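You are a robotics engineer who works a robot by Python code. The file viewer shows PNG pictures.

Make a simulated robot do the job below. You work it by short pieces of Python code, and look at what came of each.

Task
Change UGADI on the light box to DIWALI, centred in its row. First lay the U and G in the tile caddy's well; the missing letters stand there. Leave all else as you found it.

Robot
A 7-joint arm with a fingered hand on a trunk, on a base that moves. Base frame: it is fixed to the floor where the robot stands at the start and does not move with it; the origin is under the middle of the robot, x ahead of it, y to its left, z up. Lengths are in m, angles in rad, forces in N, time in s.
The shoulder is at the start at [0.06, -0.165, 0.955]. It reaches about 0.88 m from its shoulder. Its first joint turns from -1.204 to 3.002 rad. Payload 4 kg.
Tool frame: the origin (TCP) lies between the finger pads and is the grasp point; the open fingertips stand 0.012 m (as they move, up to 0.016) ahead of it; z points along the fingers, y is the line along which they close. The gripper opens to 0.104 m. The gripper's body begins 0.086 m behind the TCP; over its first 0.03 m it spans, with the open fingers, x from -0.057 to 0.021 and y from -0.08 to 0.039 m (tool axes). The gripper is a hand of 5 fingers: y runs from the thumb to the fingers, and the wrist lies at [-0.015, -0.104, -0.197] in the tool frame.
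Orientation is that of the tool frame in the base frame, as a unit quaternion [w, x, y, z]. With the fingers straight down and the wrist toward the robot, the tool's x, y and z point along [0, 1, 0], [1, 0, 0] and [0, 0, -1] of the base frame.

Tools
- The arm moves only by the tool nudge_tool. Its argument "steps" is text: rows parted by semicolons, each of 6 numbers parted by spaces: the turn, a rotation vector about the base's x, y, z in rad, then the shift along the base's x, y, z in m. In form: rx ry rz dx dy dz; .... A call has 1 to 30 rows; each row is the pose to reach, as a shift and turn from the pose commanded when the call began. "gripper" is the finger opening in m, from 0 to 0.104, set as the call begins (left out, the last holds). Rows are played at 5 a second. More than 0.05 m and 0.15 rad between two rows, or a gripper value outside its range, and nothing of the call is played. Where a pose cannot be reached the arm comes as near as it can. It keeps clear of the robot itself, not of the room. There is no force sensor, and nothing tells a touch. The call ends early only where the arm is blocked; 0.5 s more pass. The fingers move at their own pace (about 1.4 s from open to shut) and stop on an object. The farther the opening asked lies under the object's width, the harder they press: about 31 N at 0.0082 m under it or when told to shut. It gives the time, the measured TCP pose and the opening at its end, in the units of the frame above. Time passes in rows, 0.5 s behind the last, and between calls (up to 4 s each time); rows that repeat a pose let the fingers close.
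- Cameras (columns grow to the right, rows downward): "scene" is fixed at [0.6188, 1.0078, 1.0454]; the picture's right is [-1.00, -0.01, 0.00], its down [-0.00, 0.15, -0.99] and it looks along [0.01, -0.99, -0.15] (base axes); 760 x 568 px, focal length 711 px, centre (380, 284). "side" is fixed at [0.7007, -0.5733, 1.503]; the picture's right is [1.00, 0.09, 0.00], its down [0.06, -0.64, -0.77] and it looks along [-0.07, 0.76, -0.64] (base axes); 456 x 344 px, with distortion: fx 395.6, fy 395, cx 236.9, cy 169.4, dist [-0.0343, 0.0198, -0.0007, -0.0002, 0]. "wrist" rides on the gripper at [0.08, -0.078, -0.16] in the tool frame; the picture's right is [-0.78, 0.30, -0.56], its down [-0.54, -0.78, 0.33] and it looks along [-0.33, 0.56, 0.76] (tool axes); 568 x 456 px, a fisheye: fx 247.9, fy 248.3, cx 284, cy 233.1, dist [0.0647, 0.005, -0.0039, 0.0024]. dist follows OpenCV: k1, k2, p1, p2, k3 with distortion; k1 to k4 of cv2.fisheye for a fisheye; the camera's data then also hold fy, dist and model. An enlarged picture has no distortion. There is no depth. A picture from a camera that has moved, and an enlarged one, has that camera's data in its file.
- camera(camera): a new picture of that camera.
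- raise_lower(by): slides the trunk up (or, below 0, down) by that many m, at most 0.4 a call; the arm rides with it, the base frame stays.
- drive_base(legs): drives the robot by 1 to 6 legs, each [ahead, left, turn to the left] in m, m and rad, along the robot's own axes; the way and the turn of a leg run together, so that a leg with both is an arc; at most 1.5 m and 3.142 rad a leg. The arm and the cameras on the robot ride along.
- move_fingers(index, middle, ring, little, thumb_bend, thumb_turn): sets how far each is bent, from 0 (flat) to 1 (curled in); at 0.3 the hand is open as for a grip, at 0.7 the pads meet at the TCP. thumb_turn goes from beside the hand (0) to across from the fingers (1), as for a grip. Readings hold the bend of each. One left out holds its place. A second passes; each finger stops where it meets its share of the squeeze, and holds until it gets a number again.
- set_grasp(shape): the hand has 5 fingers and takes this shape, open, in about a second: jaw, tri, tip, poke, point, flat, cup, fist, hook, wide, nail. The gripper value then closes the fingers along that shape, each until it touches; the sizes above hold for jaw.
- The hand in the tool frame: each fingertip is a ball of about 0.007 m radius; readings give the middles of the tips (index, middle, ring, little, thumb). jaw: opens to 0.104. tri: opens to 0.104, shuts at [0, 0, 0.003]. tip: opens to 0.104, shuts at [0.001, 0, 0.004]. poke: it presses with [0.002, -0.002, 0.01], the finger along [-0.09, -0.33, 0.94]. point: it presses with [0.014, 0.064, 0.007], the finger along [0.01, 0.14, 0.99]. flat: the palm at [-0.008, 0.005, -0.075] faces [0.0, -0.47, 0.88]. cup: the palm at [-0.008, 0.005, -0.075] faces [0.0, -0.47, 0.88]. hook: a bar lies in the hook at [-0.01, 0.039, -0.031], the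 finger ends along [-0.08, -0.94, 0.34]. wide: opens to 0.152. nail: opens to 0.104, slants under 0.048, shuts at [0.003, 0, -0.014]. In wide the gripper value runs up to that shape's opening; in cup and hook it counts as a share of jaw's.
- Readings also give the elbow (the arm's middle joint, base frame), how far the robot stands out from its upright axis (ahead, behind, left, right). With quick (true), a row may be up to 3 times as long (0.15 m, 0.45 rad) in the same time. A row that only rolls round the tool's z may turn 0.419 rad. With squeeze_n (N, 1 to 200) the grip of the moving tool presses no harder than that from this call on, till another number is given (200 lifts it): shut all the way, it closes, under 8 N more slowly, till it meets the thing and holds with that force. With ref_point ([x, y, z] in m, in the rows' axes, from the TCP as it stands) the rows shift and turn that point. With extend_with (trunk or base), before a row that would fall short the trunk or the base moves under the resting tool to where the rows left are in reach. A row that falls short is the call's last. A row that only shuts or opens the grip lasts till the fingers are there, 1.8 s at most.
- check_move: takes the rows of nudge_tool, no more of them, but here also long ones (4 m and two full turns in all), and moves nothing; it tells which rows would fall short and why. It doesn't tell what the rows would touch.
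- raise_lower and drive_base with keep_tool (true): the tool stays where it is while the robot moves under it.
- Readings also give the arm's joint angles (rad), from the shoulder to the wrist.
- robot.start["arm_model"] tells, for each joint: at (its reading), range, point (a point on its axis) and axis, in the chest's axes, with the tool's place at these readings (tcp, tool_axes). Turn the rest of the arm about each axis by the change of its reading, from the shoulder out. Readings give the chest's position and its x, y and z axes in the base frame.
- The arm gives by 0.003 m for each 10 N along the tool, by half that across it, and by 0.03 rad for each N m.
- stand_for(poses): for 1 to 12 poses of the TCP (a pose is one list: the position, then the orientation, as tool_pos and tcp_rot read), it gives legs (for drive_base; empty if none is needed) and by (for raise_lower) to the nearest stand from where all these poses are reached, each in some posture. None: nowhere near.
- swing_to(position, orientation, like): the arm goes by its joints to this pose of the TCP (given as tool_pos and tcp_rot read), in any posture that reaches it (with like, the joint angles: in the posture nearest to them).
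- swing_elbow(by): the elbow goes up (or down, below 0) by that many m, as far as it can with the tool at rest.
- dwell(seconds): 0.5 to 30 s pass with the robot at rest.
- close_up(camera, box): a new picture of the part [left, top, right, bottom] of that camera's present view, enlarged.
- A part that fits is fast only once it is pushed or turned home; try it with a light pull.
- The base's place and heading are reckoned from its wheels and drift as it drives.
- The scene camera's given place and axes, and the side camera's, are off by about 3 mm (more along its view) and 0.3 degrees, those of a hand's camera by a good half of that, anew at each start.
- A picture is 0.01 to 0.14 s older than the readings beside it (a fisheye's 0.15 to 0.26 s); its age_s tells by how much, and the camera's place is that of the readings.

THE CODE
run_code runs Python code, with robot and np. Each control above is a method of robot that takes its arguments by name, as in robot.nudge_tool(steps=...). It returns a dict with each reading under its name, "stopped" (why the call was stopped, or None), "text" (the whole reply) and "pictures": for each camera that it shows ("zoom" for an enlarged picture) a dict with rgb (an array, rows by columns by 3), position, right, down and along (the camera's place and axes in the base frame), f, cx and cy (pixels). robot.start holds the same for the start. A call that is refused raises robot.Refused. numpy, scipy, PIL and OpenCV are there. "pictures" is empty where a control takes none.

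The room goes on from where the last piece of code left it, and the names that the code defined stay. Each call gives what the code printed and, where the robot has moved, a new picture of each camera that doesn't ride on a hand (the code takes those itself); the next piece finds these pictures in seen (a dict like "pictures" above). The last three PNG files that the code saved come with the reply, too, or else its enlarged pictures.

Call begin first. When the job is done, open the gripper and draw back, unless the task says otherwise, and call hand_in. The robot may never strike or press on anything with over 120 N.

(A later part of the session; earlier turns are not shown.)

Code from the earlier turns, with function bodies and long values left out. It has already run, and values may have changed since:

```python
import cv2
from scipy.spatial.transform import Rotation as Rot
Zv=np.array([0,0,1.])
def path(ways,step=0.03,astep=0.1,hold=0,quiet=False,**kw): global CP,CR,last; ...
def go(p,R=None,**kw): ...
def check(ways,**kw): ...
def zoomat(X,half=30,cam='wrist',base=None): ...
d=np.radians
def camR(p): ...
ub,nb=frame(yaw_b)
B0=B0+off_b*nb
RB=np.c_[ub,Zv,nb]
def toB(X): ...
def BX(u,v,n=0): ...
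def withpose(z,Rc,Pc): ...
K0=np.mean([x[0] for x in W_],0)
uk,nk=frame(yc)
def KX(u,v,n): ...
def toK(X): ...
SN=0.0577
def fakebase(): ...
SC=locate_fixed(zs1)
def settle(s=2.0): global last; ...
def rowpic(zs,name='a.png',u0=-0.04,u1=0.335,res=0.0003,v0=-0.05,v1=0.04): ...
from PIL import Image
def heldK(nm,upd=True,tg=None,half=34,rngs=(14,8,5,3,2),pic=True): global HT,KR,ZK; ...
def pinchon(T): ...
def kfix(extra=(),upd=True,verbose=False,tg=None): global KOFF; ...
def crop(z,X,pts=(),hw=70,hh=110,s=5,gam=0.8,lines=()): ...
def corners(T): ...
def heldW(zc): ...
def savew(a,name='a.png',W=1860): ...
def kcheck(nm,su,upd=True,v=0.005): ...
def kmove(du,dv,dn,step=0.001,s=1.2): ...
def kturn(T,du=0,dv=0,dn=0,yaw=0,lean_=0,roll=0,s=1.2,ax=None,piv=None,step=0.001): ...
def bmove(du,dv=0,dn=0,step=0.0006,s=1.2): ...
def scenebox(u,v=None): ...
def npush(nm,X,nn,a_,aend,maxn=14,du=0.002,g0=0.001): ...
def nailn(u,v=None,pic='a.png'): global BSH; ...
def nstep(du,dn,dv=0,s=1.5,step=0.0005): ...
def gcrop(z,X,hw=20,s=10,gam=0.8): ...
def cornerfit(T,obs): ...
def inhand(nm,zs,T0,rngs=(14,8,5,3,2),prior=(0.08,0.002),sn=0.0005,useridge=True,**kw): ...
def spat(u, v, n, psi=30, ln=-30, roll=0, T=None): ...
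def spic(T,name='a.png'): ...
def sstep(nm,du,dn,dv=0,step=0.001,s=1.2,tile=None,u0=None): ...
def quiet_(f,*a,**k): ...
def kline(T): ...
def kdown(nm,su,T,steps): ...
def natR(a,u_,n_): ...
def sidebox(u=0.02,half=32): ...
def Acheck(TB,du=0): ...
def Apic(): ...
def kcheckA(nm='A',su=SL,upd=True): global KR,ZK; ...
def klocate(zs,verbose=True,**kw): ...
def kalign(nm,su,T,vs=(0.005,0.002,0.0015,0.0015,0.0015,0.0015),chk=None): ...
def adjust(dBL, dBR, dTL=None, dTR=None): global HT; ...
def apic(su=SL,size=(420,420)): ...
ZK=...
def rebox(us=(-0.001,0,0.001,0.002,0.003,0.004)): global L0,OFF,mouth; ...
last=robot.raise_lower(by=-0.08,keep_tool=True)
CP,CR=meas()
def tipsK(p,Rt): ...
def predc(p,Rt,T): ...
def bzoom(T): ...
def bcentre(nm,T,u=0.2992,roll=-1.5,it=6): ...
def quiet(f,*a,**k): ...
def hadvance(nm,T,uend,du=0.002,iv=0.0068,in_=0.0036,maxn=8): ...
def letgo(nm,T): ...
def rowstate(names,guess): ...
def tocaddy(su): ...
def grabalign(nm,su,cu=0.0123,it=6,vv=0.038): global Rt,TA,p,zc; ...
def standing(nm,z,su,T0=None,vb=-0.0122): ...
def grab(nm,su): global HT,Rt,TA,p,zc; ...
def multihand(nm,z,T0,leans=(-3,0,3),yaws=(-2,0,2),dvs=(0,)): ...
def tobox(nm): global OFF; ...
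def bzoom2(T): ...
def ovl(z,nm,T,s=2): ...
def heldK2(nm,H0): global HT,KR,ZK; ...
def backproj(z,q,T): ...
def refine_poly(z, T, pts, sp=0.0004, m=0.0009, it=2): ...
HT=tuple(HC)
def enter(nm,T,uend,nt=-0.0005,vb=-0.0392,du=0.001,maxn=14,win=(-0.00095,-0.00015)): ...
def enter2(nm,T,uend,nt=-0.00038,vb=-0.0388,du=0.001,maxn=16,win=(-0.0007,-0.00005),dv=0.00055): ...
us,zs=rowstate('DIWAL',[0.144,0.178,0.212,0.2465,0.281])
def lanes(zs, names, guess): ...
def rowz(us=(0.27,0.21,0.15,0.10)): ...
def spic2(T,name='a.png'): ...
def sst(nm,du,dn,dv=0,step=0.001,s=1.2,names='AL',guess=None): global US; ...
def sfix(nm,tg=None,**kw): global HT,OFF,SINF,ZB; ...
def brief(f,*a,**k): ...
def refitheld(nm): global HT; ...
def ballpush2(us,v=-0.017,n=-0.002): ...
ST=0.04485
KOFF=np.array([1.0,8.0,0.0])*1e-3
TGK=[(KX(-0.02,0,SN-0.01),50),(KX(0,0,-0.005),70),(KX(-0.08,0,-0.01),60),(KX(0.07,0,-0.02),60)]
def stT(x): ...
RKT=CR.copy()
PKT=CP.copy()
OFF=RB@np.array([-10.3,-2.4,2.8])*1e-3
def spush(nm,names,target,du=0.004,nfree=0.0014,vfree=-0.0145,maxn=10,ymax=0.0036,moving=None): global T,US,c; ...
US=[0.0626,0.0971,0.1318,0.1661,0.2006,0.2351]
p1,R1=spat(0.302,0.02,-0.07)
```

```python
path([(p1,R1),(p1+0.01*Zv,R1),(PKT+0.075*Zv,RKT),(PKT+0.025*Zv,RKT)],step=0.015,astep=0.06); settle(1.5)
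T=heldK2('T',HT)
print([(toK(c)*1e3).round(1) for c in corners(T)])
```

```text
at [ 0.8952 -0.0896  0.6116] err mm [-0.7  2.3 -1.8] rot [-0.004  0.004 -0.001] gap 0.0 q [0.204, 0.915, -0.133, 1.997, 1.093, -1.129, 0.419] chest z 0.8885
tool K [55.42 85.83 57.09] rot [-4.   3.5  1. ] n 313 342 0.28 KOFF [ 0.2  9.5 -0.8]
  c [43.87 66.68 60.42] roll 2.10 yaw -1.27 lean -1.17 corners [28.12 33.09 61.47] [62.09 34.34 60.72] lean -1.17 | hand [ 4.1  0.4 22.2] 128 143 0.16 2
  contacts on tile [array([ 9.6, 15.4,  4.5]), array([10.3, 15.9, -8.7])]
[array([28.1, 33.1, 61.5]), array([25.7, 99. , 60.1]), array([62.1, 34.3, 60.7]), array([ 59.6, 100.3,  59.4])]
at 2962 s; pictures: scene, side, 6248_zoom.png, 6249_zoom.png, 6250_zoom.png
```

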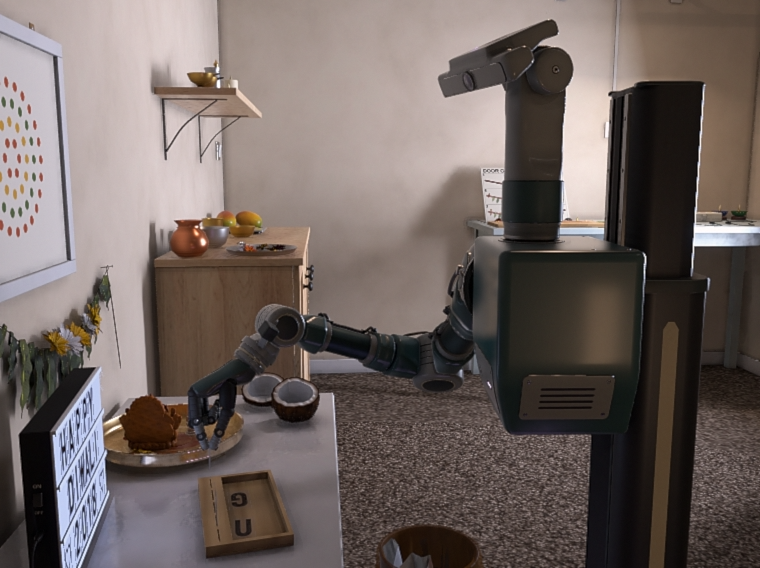

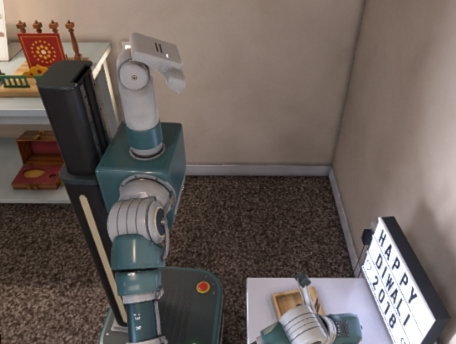

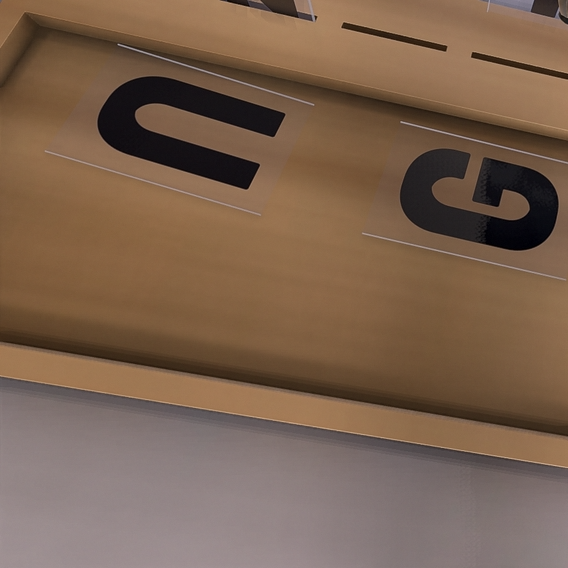

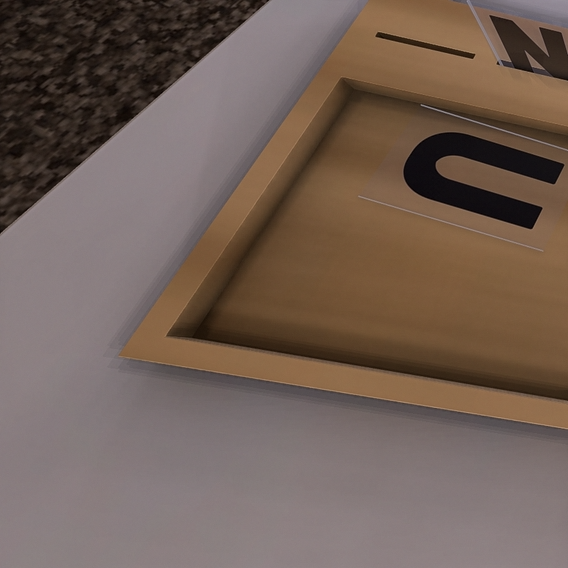

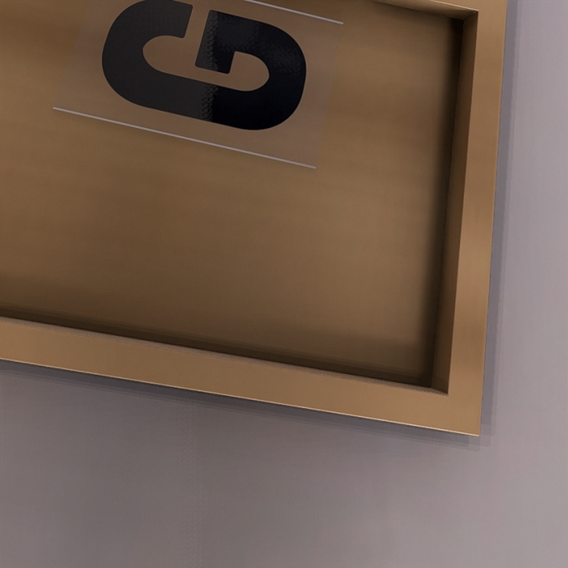

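```python
uu=toK(K0+T[1]); vv=toK(K0+T[2]); print(uu,vv)
kturn(T,du=-0.0002,dv=-0.02,dn=-0.003,yaw=-np.degrees(uu[2]),roll=-np.degrees(uu[1]),lean_=-np.degrees(vv[2]),step=0.004,s=1.5)
T=heldK2('T',HT)
T=kcheck('T',ST)
```

```text
[ 0.9991  0.0367 -0.0221] [-0.0372  0.9991 -0.0204]
tool K [58.59 66.12 54.96] rot [-1.9  4.2  2.1] n 243 280 0.19 KOFF [ 0.1  8.  -0.2]
  c [46.24 46.95 57.81] roll -0.06 yaw 0.03 lean 0.02 corners [29.21 13.97 57.79] [63.21 13.93 57.81] lean 0.02 | hand [ 3.9  0.5 22.6] 132 151 0.17 10
  contacts on tile [array([ 9.6, 15.8,  4.3]), array([10.3, 16.3, -8.9])]
tool K [58.57 66.11 54.95] rot [-2.4  3.9  2.1] n 247 286 0.22 KOFF [ 0.1  8.  -0.2]
  tile c [46.24 46.01 58.21] roll 0.01 yaw 0.06 lean 0.16 corners [array([29.25, 13.01, 58.1 ]), array([63.25, 13.02, 58.13])] 129 151 0.15 | in hand [ 3.6  0.9 23.5]
  true corners [array([29.25, 13.01, 58.1 ]), array([63.25, 13.02, 58.13])]
at 2965 s; pictures: scene, side, a.png
```

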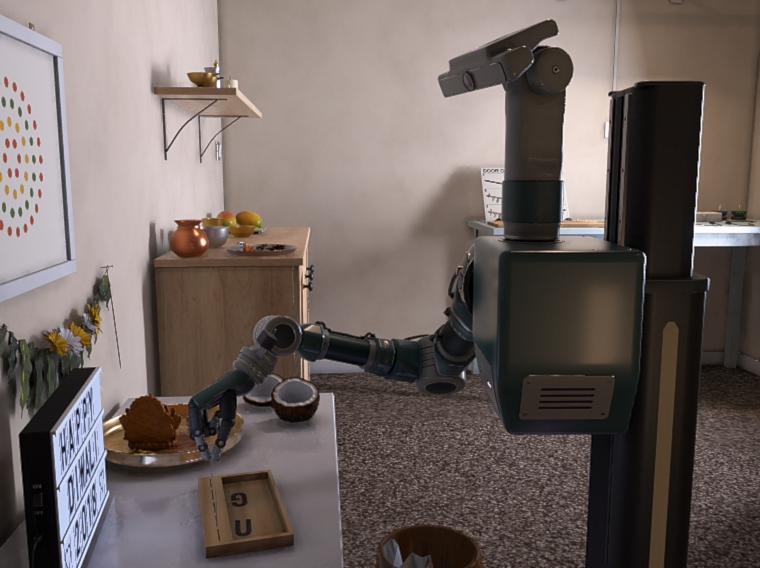

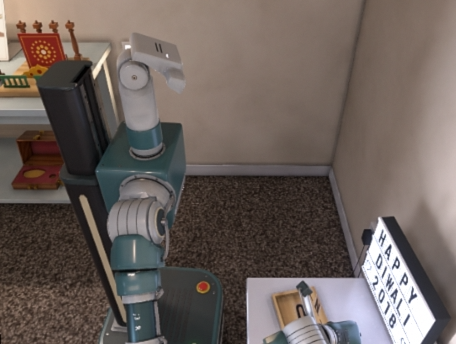

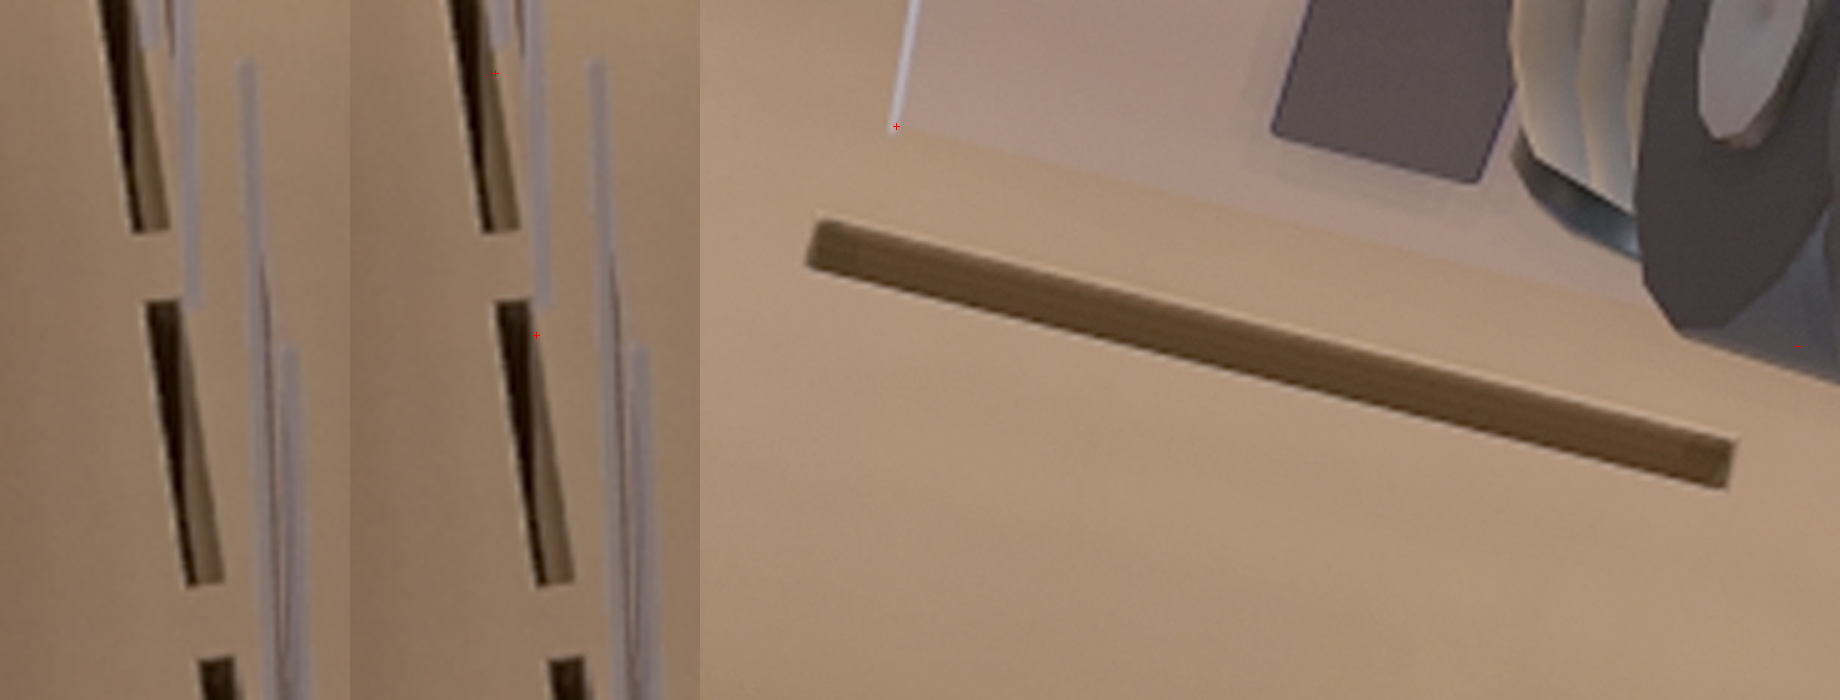

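```python
T=heldK2('T',HT); print(HT)
T=kcheck('T',ST,upd=False,v=0.01); print(kline(T))
```

```text
tool K [58.56 66.1  54.95] rot [-2.4  3.9  2. ] n 255 293 0.23 KOFF [ 0.1  8.  -0.2]
  c [46.23 46.85 57.84] roll -0.03 yaw 0.02 lean 0.02 corners [29.21 13.86 57.82] [63.21 13.84 57.83] lean 0.02 | hand [ 3.9  0.6 22.7] 131 152 0.15 10
  contacts on tile [array([ 9.6, 15.9,  4.2]), array([10.3, 16.4, -8.9])]
(array([0.0039, 0.0006, 0.0227]), array([-0.9126,  0.1269, -0.3887]), array([ 0.3961,  0.0385, -0.9174]))
tool K [58.57 66.12 54.95] rot [-2.3  3.9  2.1] n 244 283 0.2 KOFF [ 0.1  8.  -0.2]
  tile c [46.25 46.56 57.97] roll -0.02 yaw 0.05 lean 0.07 corners [array([29.24, 13.56, 57.92]), array([63.24, 13.55, 57.94])] 129 154 0.15 | in hand [ 3.8  0.7 23. ]
  true corners [array([29.24, 13.56, 57.92]), array([63.24, 13.55, 57.94])]
corners [29.24 13.56 57.92] [63.24 13.55 57.94] lean 0.07 | hand [ 3.8  0.7 23. ]
at 2965 s; pictures: a.png
```

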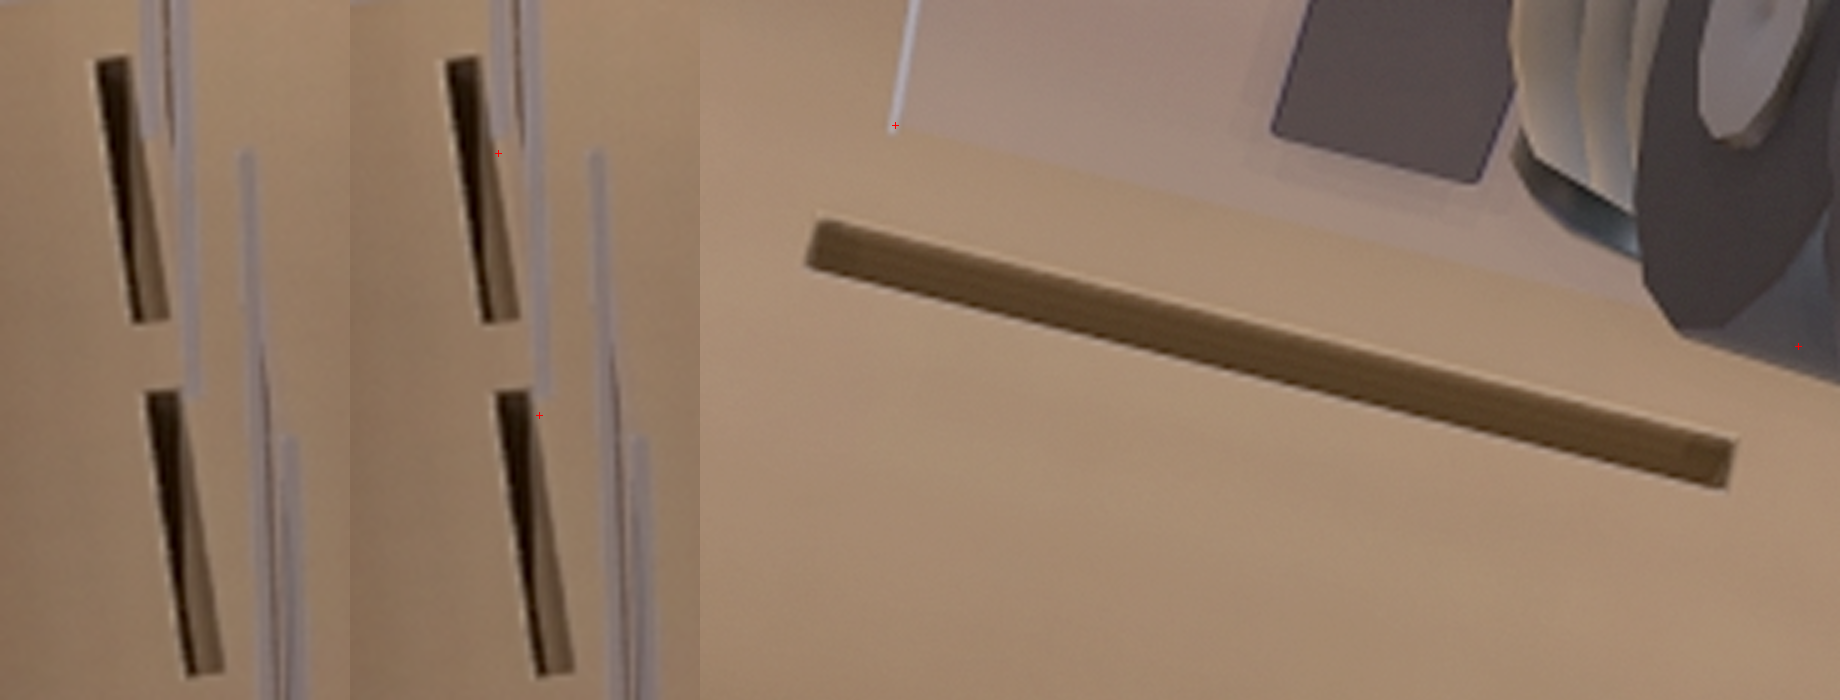

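```python
HTF=(np.array([0.00405,0.0004,0.02215]),np.array(HT[1]),np.array(HT[2]))
def kcheckF(nm,su,upd=True,v=0.005):
    global HT
    HT=HTF
    im=heldK(nm,tg=TGK,upd=upd); Hfit=HT; HT=HTF
    print('  fit - fixed (mm, tool):',((Hfit[0]-HTF[0])*1e3).round(2),'max corner',round(1e3*max(np.linalg.norm(a-b) for a,b in zip(corners(Hfit),corners(HTF))),2))
    globals()['HFIT']=Hfit
    T=heldW(ZK); cs=corners(T)
    s=withpose(zoomat(KX(su,0.03,SN),half=64,cam='scene'),*SC); s['cx']=s['cx']-1.5; s['cy']=s['cy']+0.75
    z=withpose(zoomat(KX(su,0.0,SN)-KOFF,half=30,base=fakebase()),camR(ZK[0]),ZK[0]['position'])
    a=crop(s,KX(su,v,SN),[cs],hh=70,hw=35,s=5); a0=crop(s,KX(su,v,SN),hh=70,hw=35,s=5)
    b=crop(z,KX(su,0,SN),[cs],hw=190,hh=117,s=3,gam=0.7)[:700]
    savew(np.hstack([a0,a,b]))
    return T
T=kcheckF('T',ST); print(kline(T))
T,ok=kalign('T',ST,T,chk=kcheckF); print(ok,kline(T))
```

```text
tool K [58.57 66.12 54.95] rot [-2.3  3.9  2.1] n 245 284 0.2 KOFF [ 0.1  8.  -0.2]
  tile c [46.25 46.66 57.93] roll -0.02 yaw 0.05 lean 0.06 corners [array([29.24, 13.66, 57.88]), array([63.24, 13.65, 57.91])] 129 153 0.15 | in hand [ 3.8  0.7 22.9]
  fit - fixed (mm, tool): [-0.22  0.26  0.75] max corner 0.83
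corners [29.3  14.43 57.58] [63.3  14.42 57.61] lean 0.07 | hand [ 4.   0.4 22.2]
corners [27.68  4.7  57.57] [61.68  4.73 57.6 ] lean -0.12 | hand [ 4.   0.4 22.2]
corners [27.28  1.7  58.26] [61.28  1.72 58.28] lean -0.07 | hand [ 4.   0.4 22.2]
corners [27.91  2.04 57.71] [61.91  2.08 57.74] lean -0.06 | hand [ 4.   0.4 22.2]
True corners [27.91  2.04 57.71] [61.91  2.08 57.74] lean -0.06 | hand [ 4.   0.4 22.2]
at 2972 s; pictures: scene, side, a.png
```

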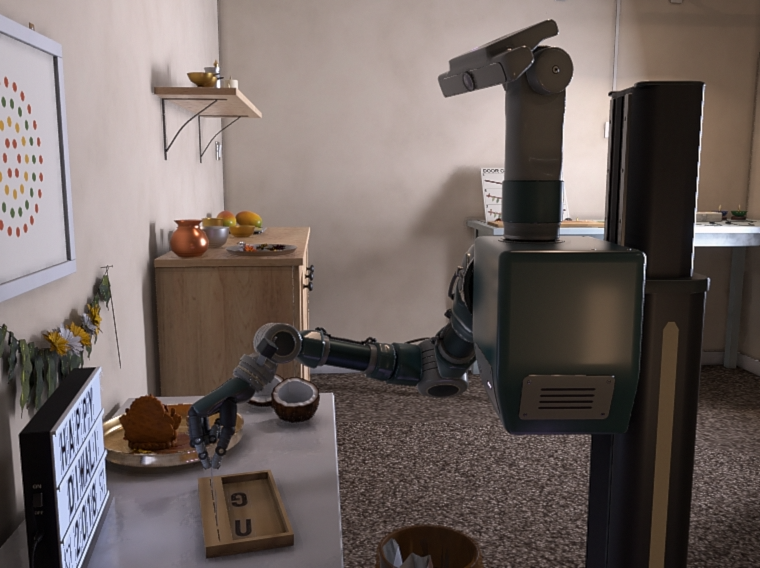

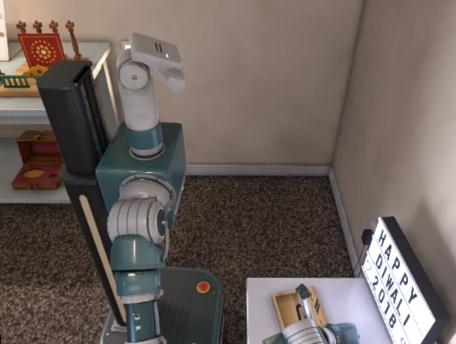

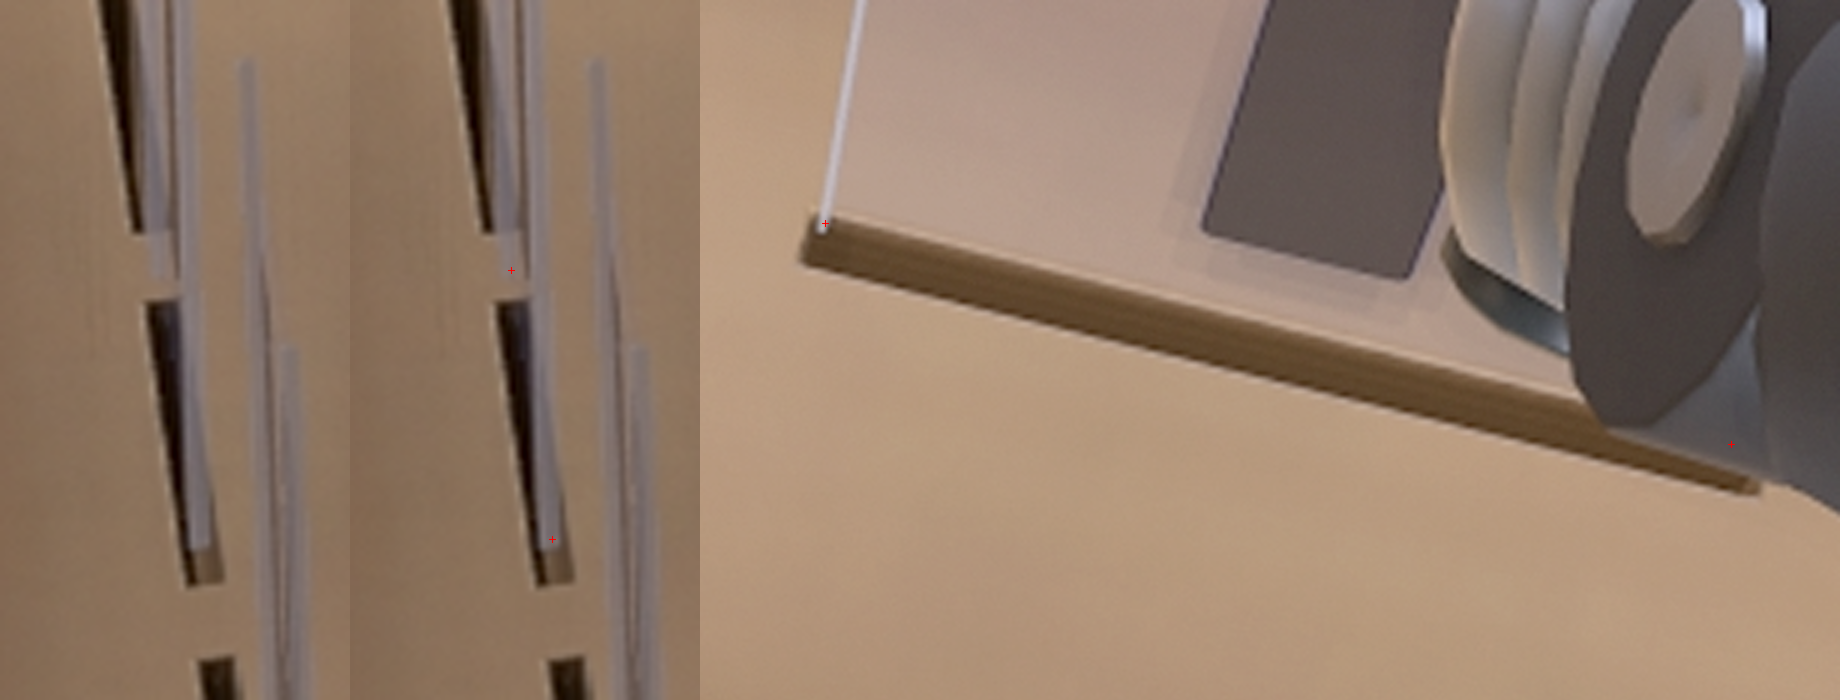

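```python
for dv in (-0.003,-0.004):
    kmove(0,dv,0,step=0.001); T=kcheckF('T',ST); print(kline(T))
    sl=(HFIT[0]-HTF[0])@HTF[2]; print('slip',sl*1e3)
    if sl>0.0009: break
```

```text
tool K [57.86 50.86 54.48] rot [-3.3  1.6  2.4] n 252 275 0.18 KOFF [-0.1  7.7 -0.2]
  tile c [45.59 31.07 57.62] roll 0.11 yaw 0.04 lean -0.00 corners [array([28.65, -1.96, 57.61]), array([62.65, -1.9 , 57.63])] 133 159 0.14 | in hand [ 3.7  0.8 23.2]
  fit - fixed (mm, tool): [-0.35  0.37  1.04] max corner 1.17
corners [28.67 -0.88 57.2 ] [62.67 -0.83 57.24] lean -0.03 | hand [ 4.   0.4 22.2]
slip -1.0780958647774794
tool K [57.57 47.   54.73] rot [-1.5  1.9  2.3] n 243 260 0.19 KOFF [ 0.1  8.  -0.1]
  tile c [45.25 27.5  57.83] roll -0.01 yaw 0.06 lean -0.23 corners [array([28.24, -5.49, 57.95]), array([62.24, -5.5 , 57.98])] 125 149 0.15 | in hand [ 3.8  0.7 22.9]
  fit - fixed (mm, tool): [-0.24  0.33  0.8 ] max corner 0.95
corners [28.28 -4.67 57.46] [62.28 -4.69 57.5 ] lean -0.05 | hand [ 4.   0.4 22.2]
slip -0.8144154688463582
at 2976 s; pictures: scene, side, a.png
```

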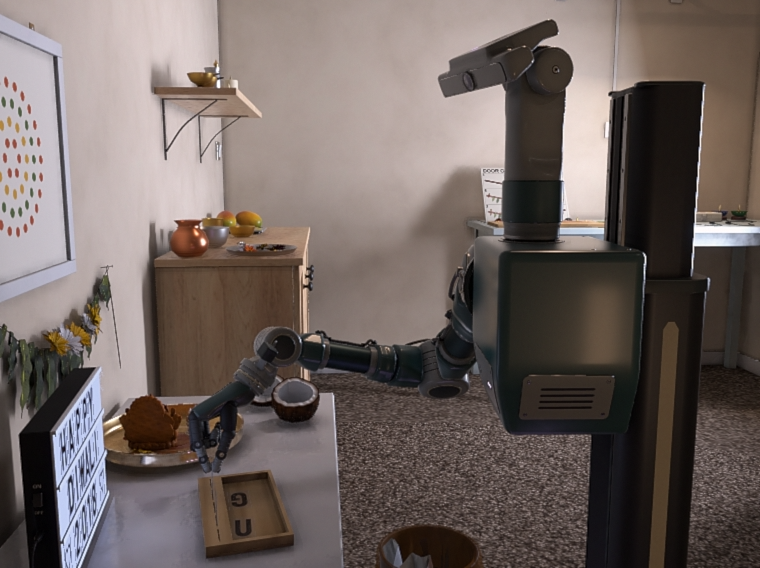

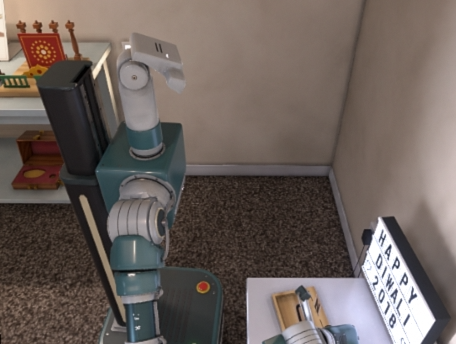

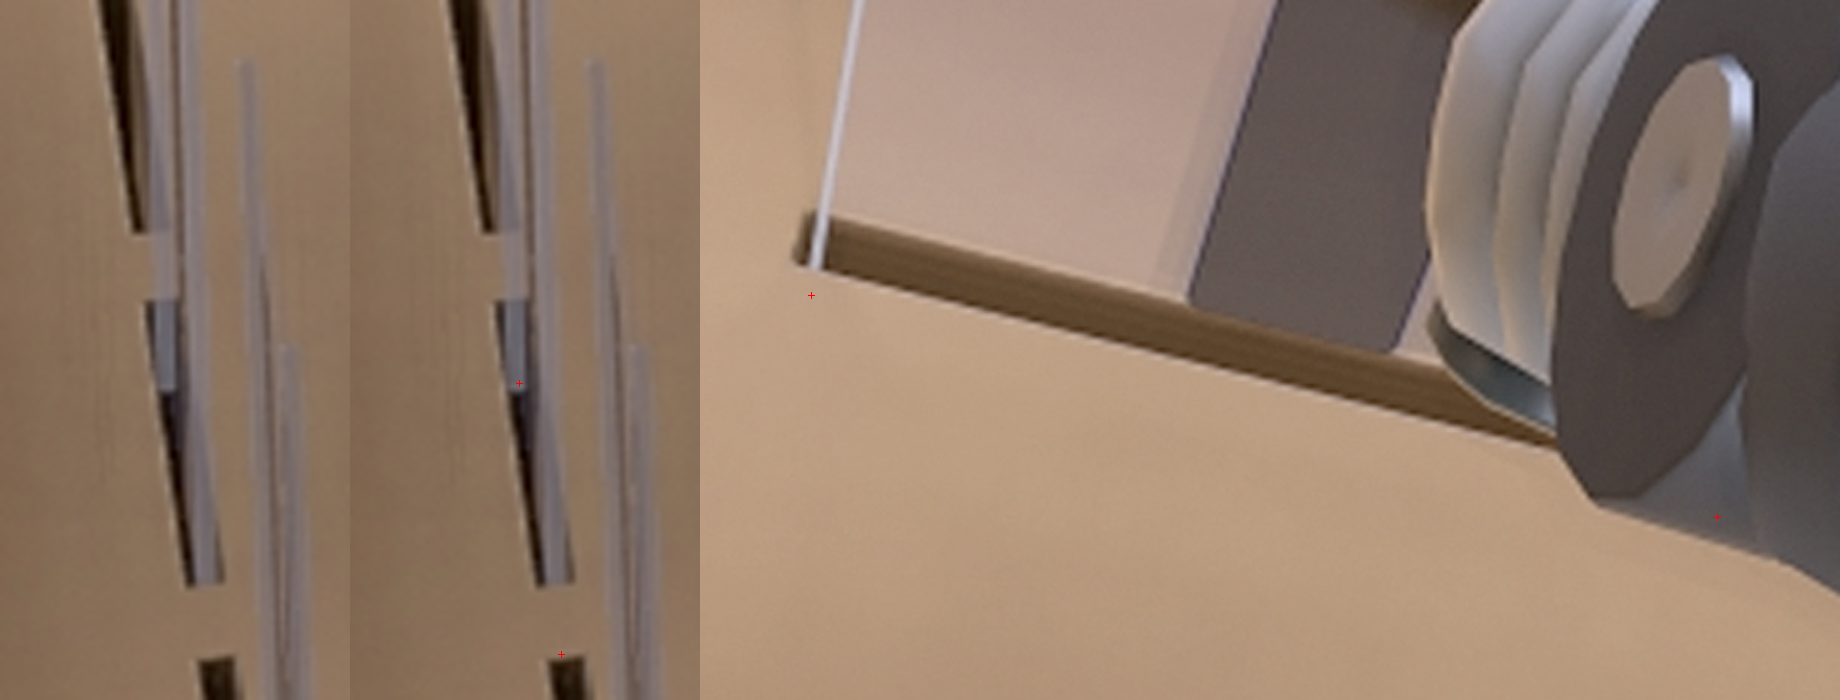

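```python
for dv in (-0.004,-0.003):
    kmove(-0.0001,dv,0.0001,step=0.001); T=kcheckF('T',ST); print(kline(T))
    sl=(HFIT[0]-HTF[0])@HTF[2]; print('slip',sl*1e3)
    if sl>0.0004: break
```

```text
tool K [56.4  42.94 55.46] rot [-2.1  0.4  2.1] n 245 256 0.22 KOFF [ 0.4  9.2 -0.1]
  tile c [44.28 23.84 57.76] roll 0.76 yaw -0.14 lean 1.15 corners [array([27.72, -9.38, 57.14]), array([61.72, -8.93, 57.06])] 119 139 0.24 | in hand [ 3.7 -0.  22.4]
  fit - fixed (mm, tool): [-0.32 -0.44  0.28] max corner 1.39
corners [27.17 -8.77 58.26] [61.17 -8.75 58.29] lean -0.12 | hand [ 4.   0.4 22.2]
slip -0.40242036335319054
tool K [56.9  40.18 56.35] rot [-1.6  1.3  2.3] n 227 245 0.15 KOFF [1.3 8.9 0.1]
  tile c [44.7  21.27 58.79] roll 0.42 yaw -0.01 lean 1.24 corners [array([ 27.94, -11.85,  58.08]), array([ 61.94, -11.6 ,  58.07])] 134 145 0.19 | in hand [ 3.9  0.1 22.3]
  fit - fixed (mm, tool): [-0.18 -0.29  0.16] max corner 1.14
corners [ 27.62 -11.5   59.11] [ 61.62 -11.51  59.15] lean -0.08 | hand [ 4.   0.4 22.2]
slip -0.22565210182365586
at 2981 s; pictures: scene, side, a.png
```

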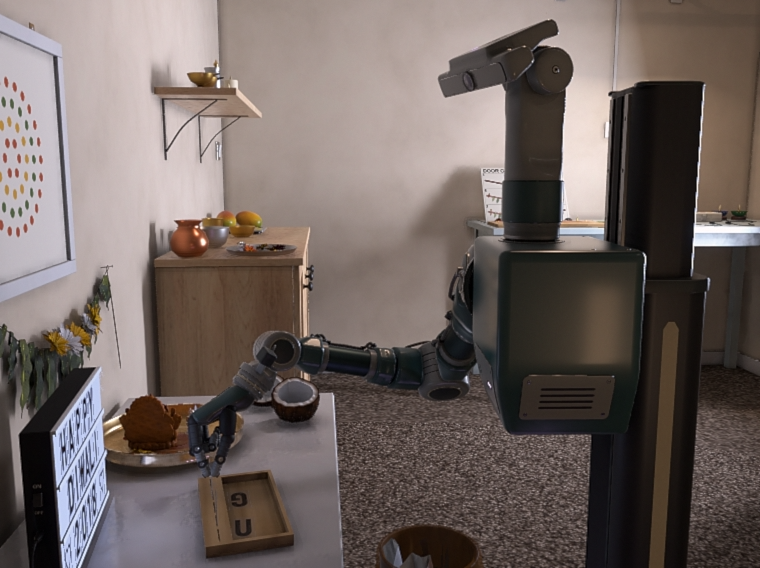

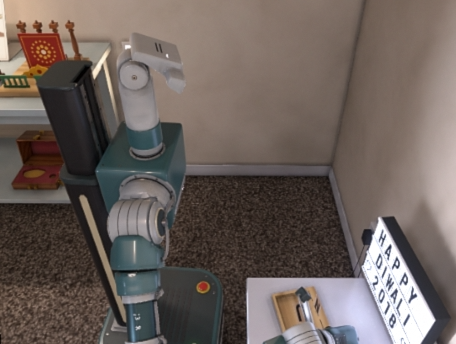

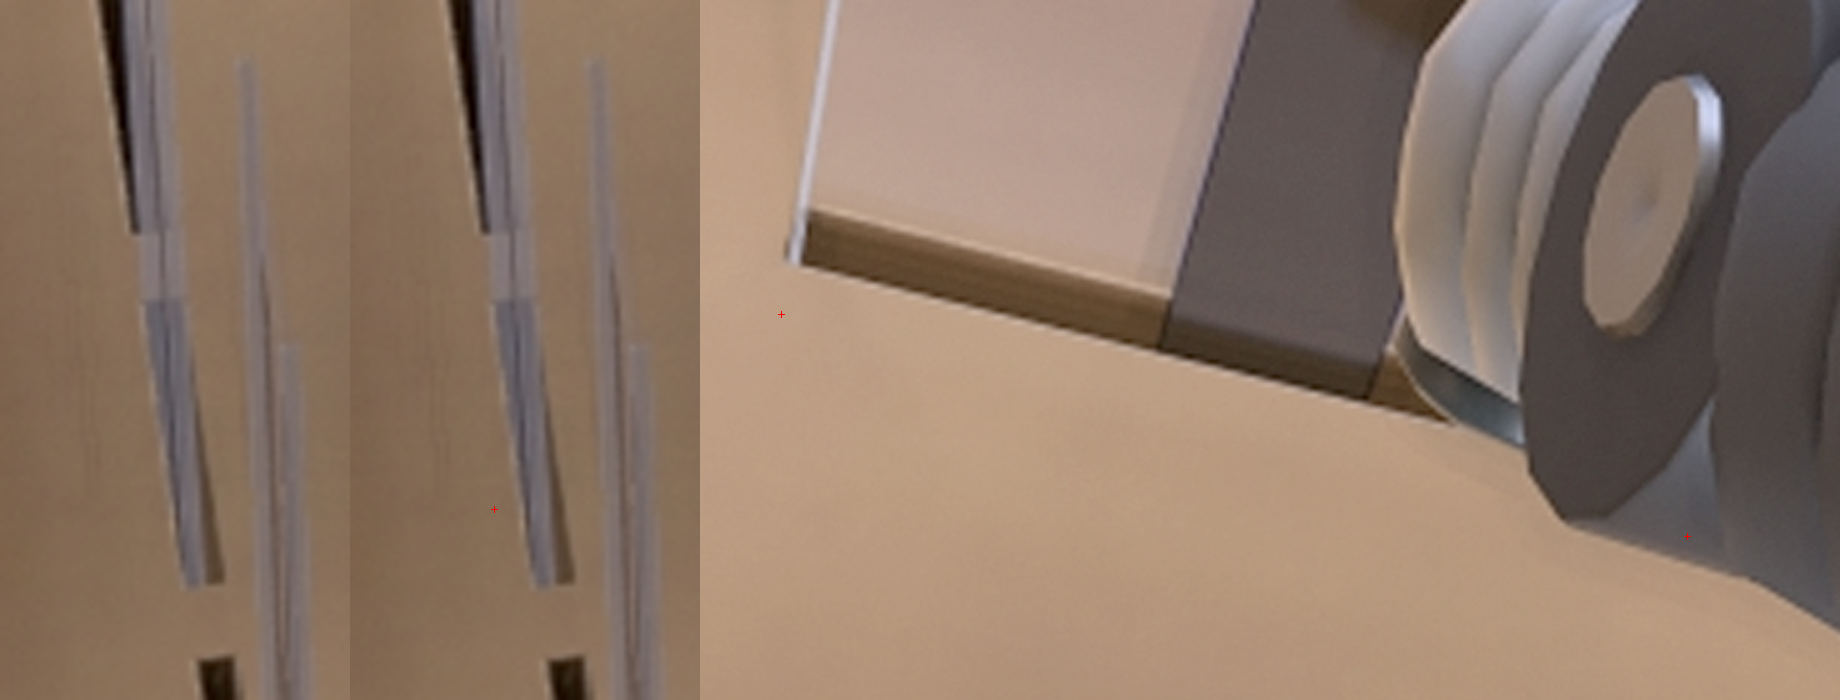

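```python
kmove(0.0002,-0.0002,-0.001,step=0.001); T=kcheckF('T',ST); print(kline(T))
go(CP,gripper=0.014,hold=5); settle(1.0)
p,Rt,zc=kfix(tg=TGK); tipsK(p,Rt)
s=withpose(zoomat(KX(ST,0.03,SN),half=64,cam='scene'),*SC)
w=robot.camera(camera='wrist')['pictures']['wrist']
z=zoomat(KX(ST,0.025,SN)-KOFF,half=70,base=fakebase())
savew(np.hstack([cv2.resize(s['rgb'],(760,760)),cv2.resize(z['rgb'],(760,760))]))
```

```text
tool K [57.25 39.37 54.71] rot [-1.8  2.   2.2] n 221 236 0.18 KOFF [ 0.7  8.6 -0.5]
  tile c [44.95 20.75 57.85] roll 0.00 yaw 0.02 lean -1.37 corners [array([ 27.95, -12.24,  58.63]), array([ 61.95, -12.24,  58.64])] 127 143 0.17 | in hand [ 4.2  0.8 22.1]
  fit - fixed (mm, tool): [ 0.11  0.42 -0.01] max corner 1.2
corners [ 27.98 -12.32  57.43] [ 61.98 -12.33  57.47] lean -0.04 | hand [ 4.   0.4 22.2]
at [ 0.8937 -0.0911  0.565 ] err mm [ 0.2  2.3 -1.6] rot [-0.     0.004 -0.002] gap 0.0118 q [0.148, 0.878, -0.155, 1.909, 1.124, -1.051, 0.314] chest z 0.8885
tool K [57.18 39.37 54.68] rot [-2.1  1.8  2.4] n 216 228 0.18 KOFF [ 0.7  8.6 -0.5]
  index [56.9 36.8 68.4] thumb [54.4 35.6 40.7] gap 0.0118
at 2986 s; pictures: scene, side, a.png
```

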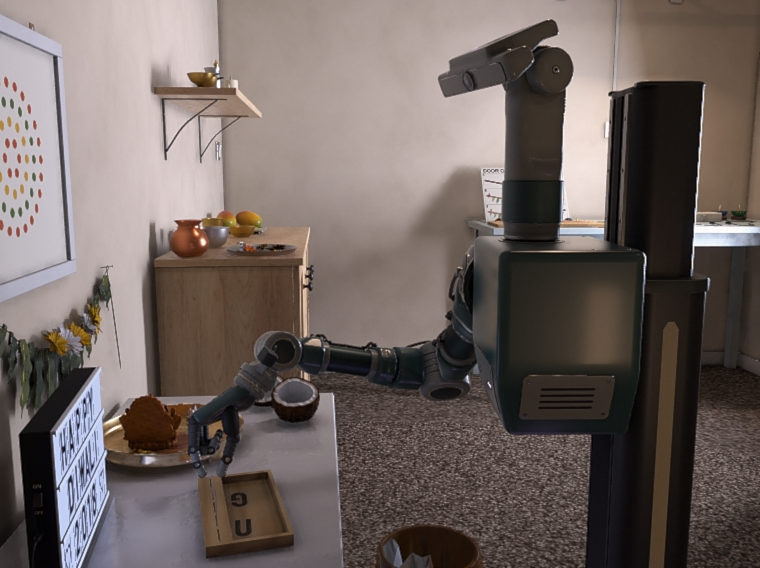

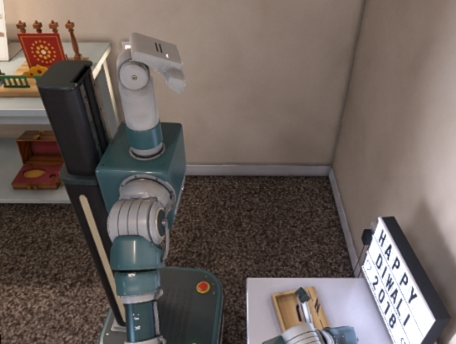

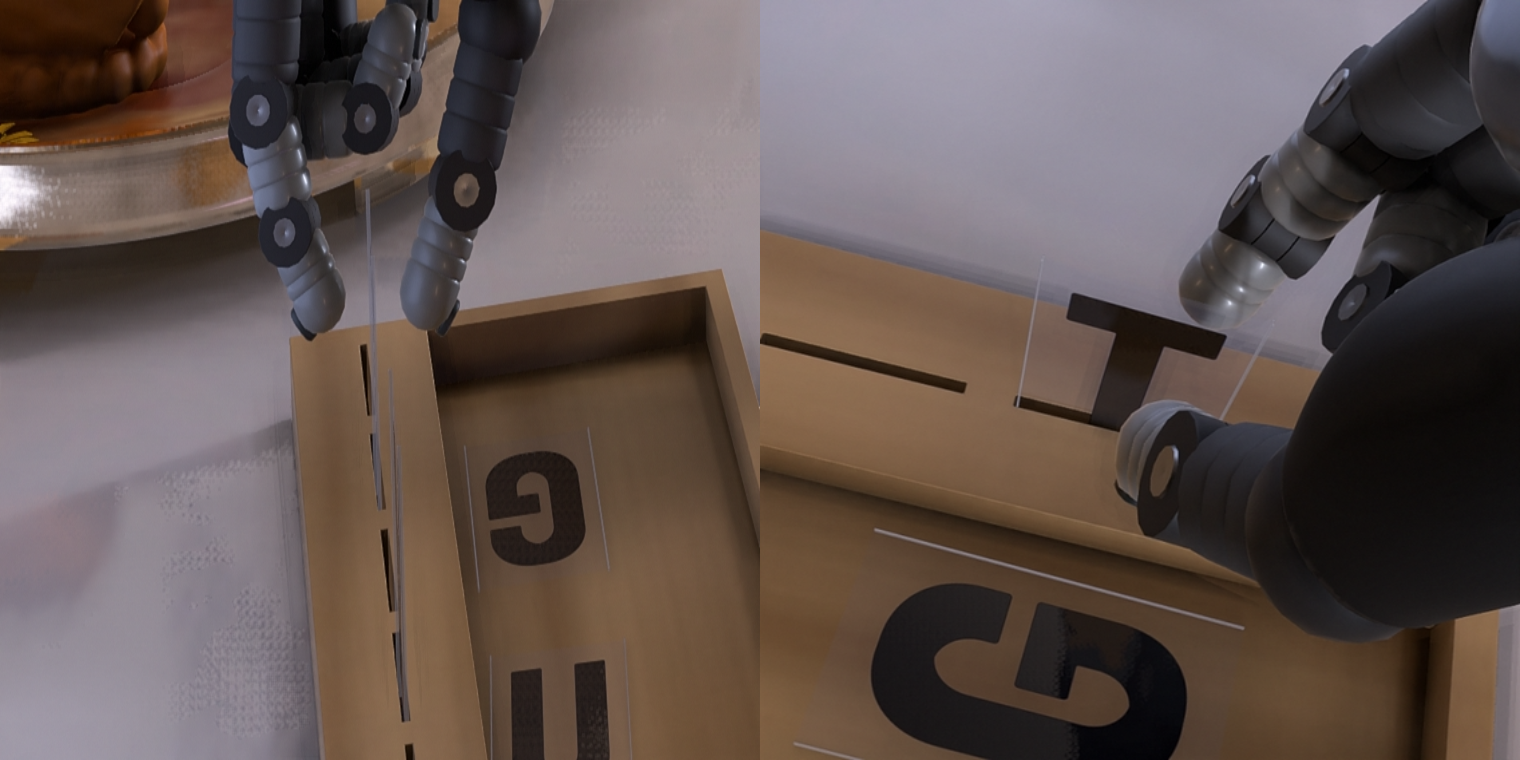

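```python
go(CP+0.03*Zv+0.001*nk,step=0.005); go(CP+0.06*Zv,step=0.015); settle(1.0)
s=withpose(zoomat(KX(0,0.02,0.01),half=80,cam='scene'),*SC)
z=zoomat(KX(0,0.01,0.02)-KOFF,half=130,base=fakebase())
savew(np.hstack([cv2.resize(s['rgb'],(900,900)),cv2.resize(z['rgb'],(900,900))]))
```

```text
at [ 0.8941 -0.0918  0.5932] err mm [-0.4  1.3 -3.4] rot [-0.002  0.002 -0.001] gap 0.0118 q [0.194, 0.906, -0.143, 1.943, 1.148, -1.107, 0.358] chest z 0.8885
at [ 0.8933 -0.0919  0.6551] err mm [-1.2  1.2 -1.5] rot [-0.002  0.002 -0.001] gap 0.0119 q [0.298, 0.958, -0.12, 2.0, 1.213, -1.218, 0.44] chest z 0.8885
at 2990 s; pictures: scene, side, a.png
```

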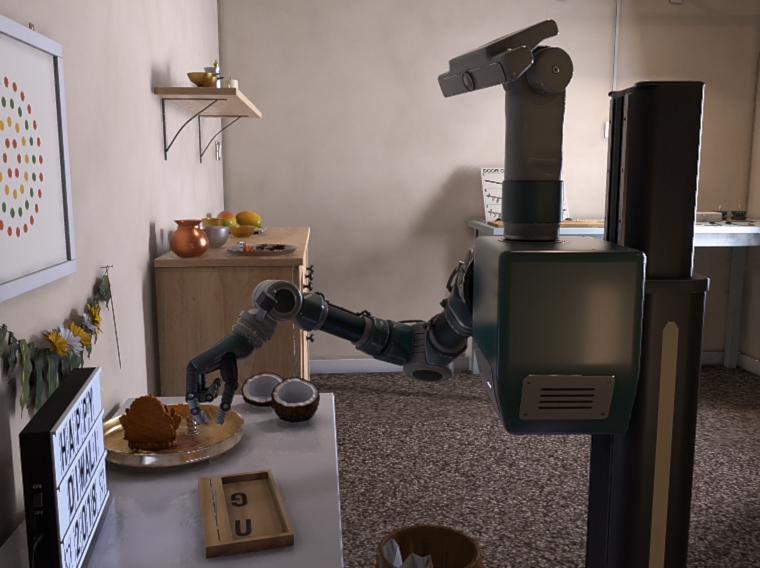

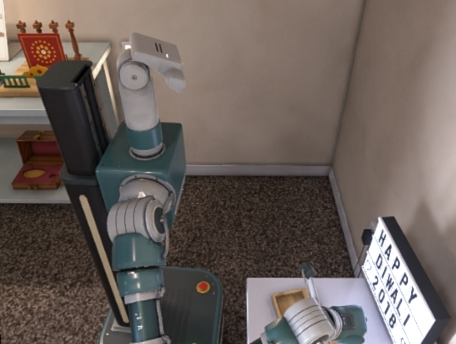

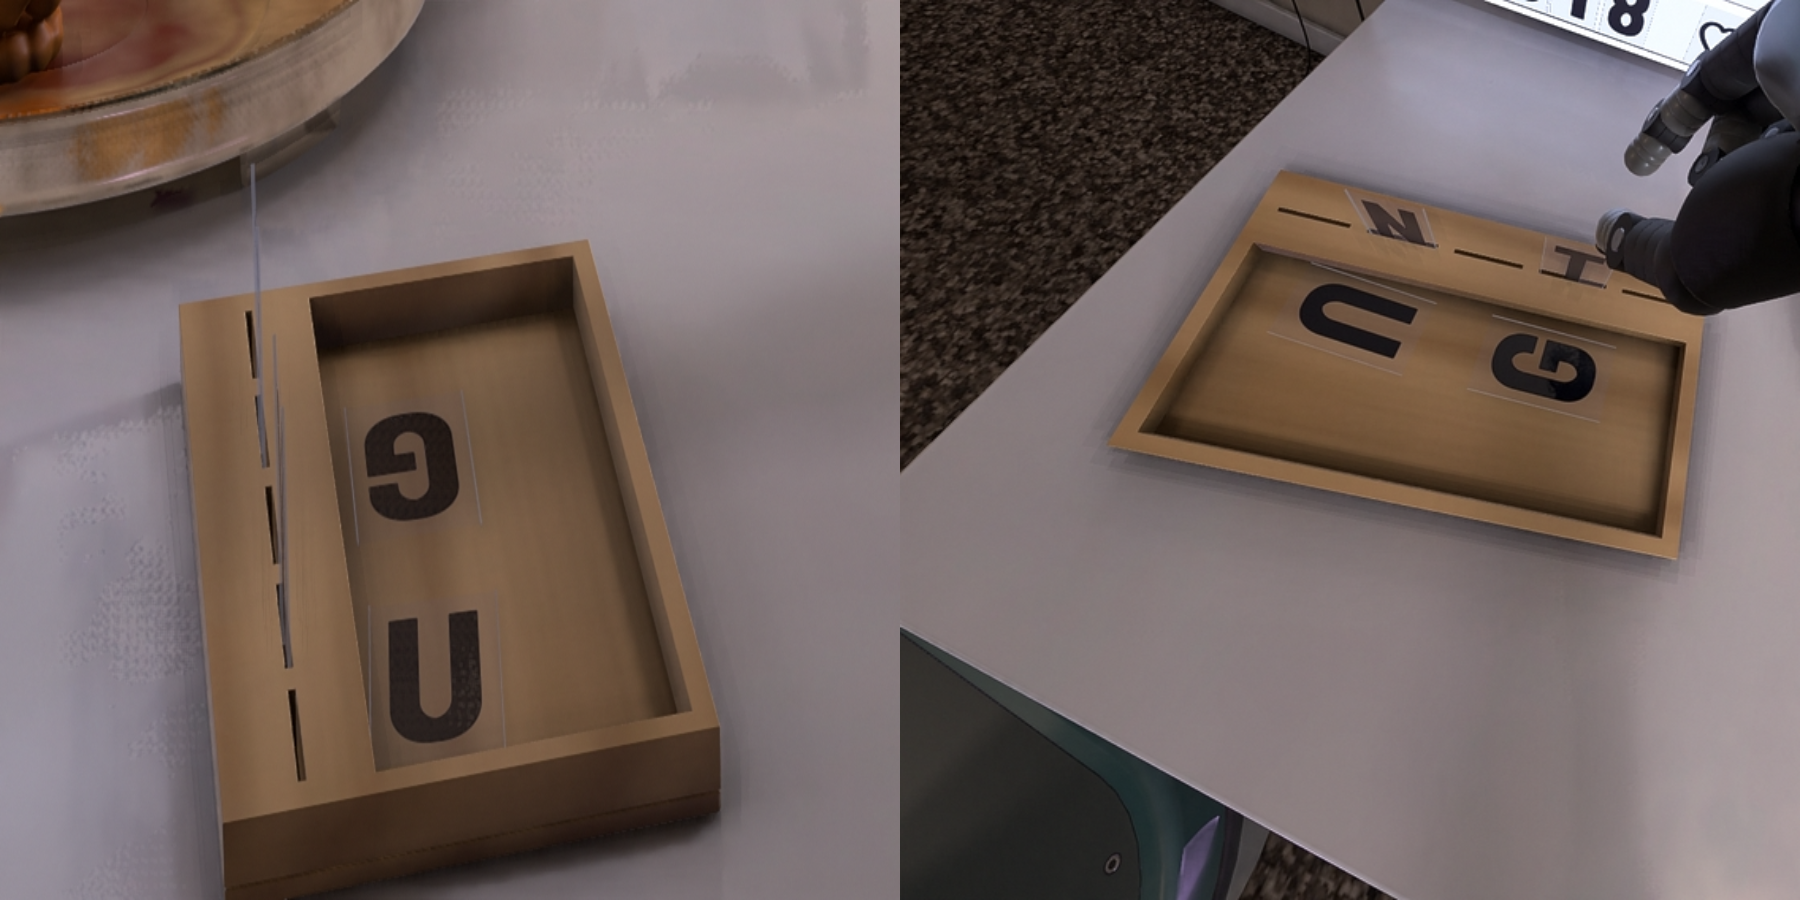

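```python
Rv=Rot.from_rotvec(d(25)*ub*(1)).as_matrix()@CR
lk=np.array([-0.33,0.56,0.76]); cp=np.array([0.08,-0.078,-0.16])
print('look now',(CR@lk)@RB,'look v',(Rv@lk)@RB, 'z',Rv[:,2]@RB)
if ((Rv@lk)@RB)[2]<((CR@lk)@RB)[2]: Rv=Rot.from_rotvec(-d(25)*ub).as_matrix()@CR
print('look v',(Rv@lk)@RB, 'z',Rv[:,2]@RB)
pv=BX(0.27,0.10,-0.15)-OFF
print('cam',toB(pv+OFF+Rv@cp),'pv',pv,'CP',CP,toB(CP+OFF))
print(check([(CP+0.05*Zv,CR),(pv,Rv)]))
```

```text
look now [ 0.0229 -0.8042  0.594 ] look v [ 0.0229 -0.4778  0.8782] z [-0.3966 -0.8077  0.4363]
look v [ 0.0229 -0.4778  0.8782] z [-0.3966 -0.8077  0.4363]
cam [ 0.2571  0.2228 -0.3011] pv [ 0.9275 -0.1245  0.7291] CP [ 0.8945 -0.0931  0.6566] [ 0.2326  0.0275 -0.176 ]
every row is in reach
fingertips at the last pose, as now bent (base frame): [[0.94, -0.118, 0.732], [0.909, -0.153, 0.762], [0.91, -0.171, 0.76], [0.91, -0.184, 0.761], [0.915, -0.123, 0.718]]
at 2990 s; pictures: scene, side
```

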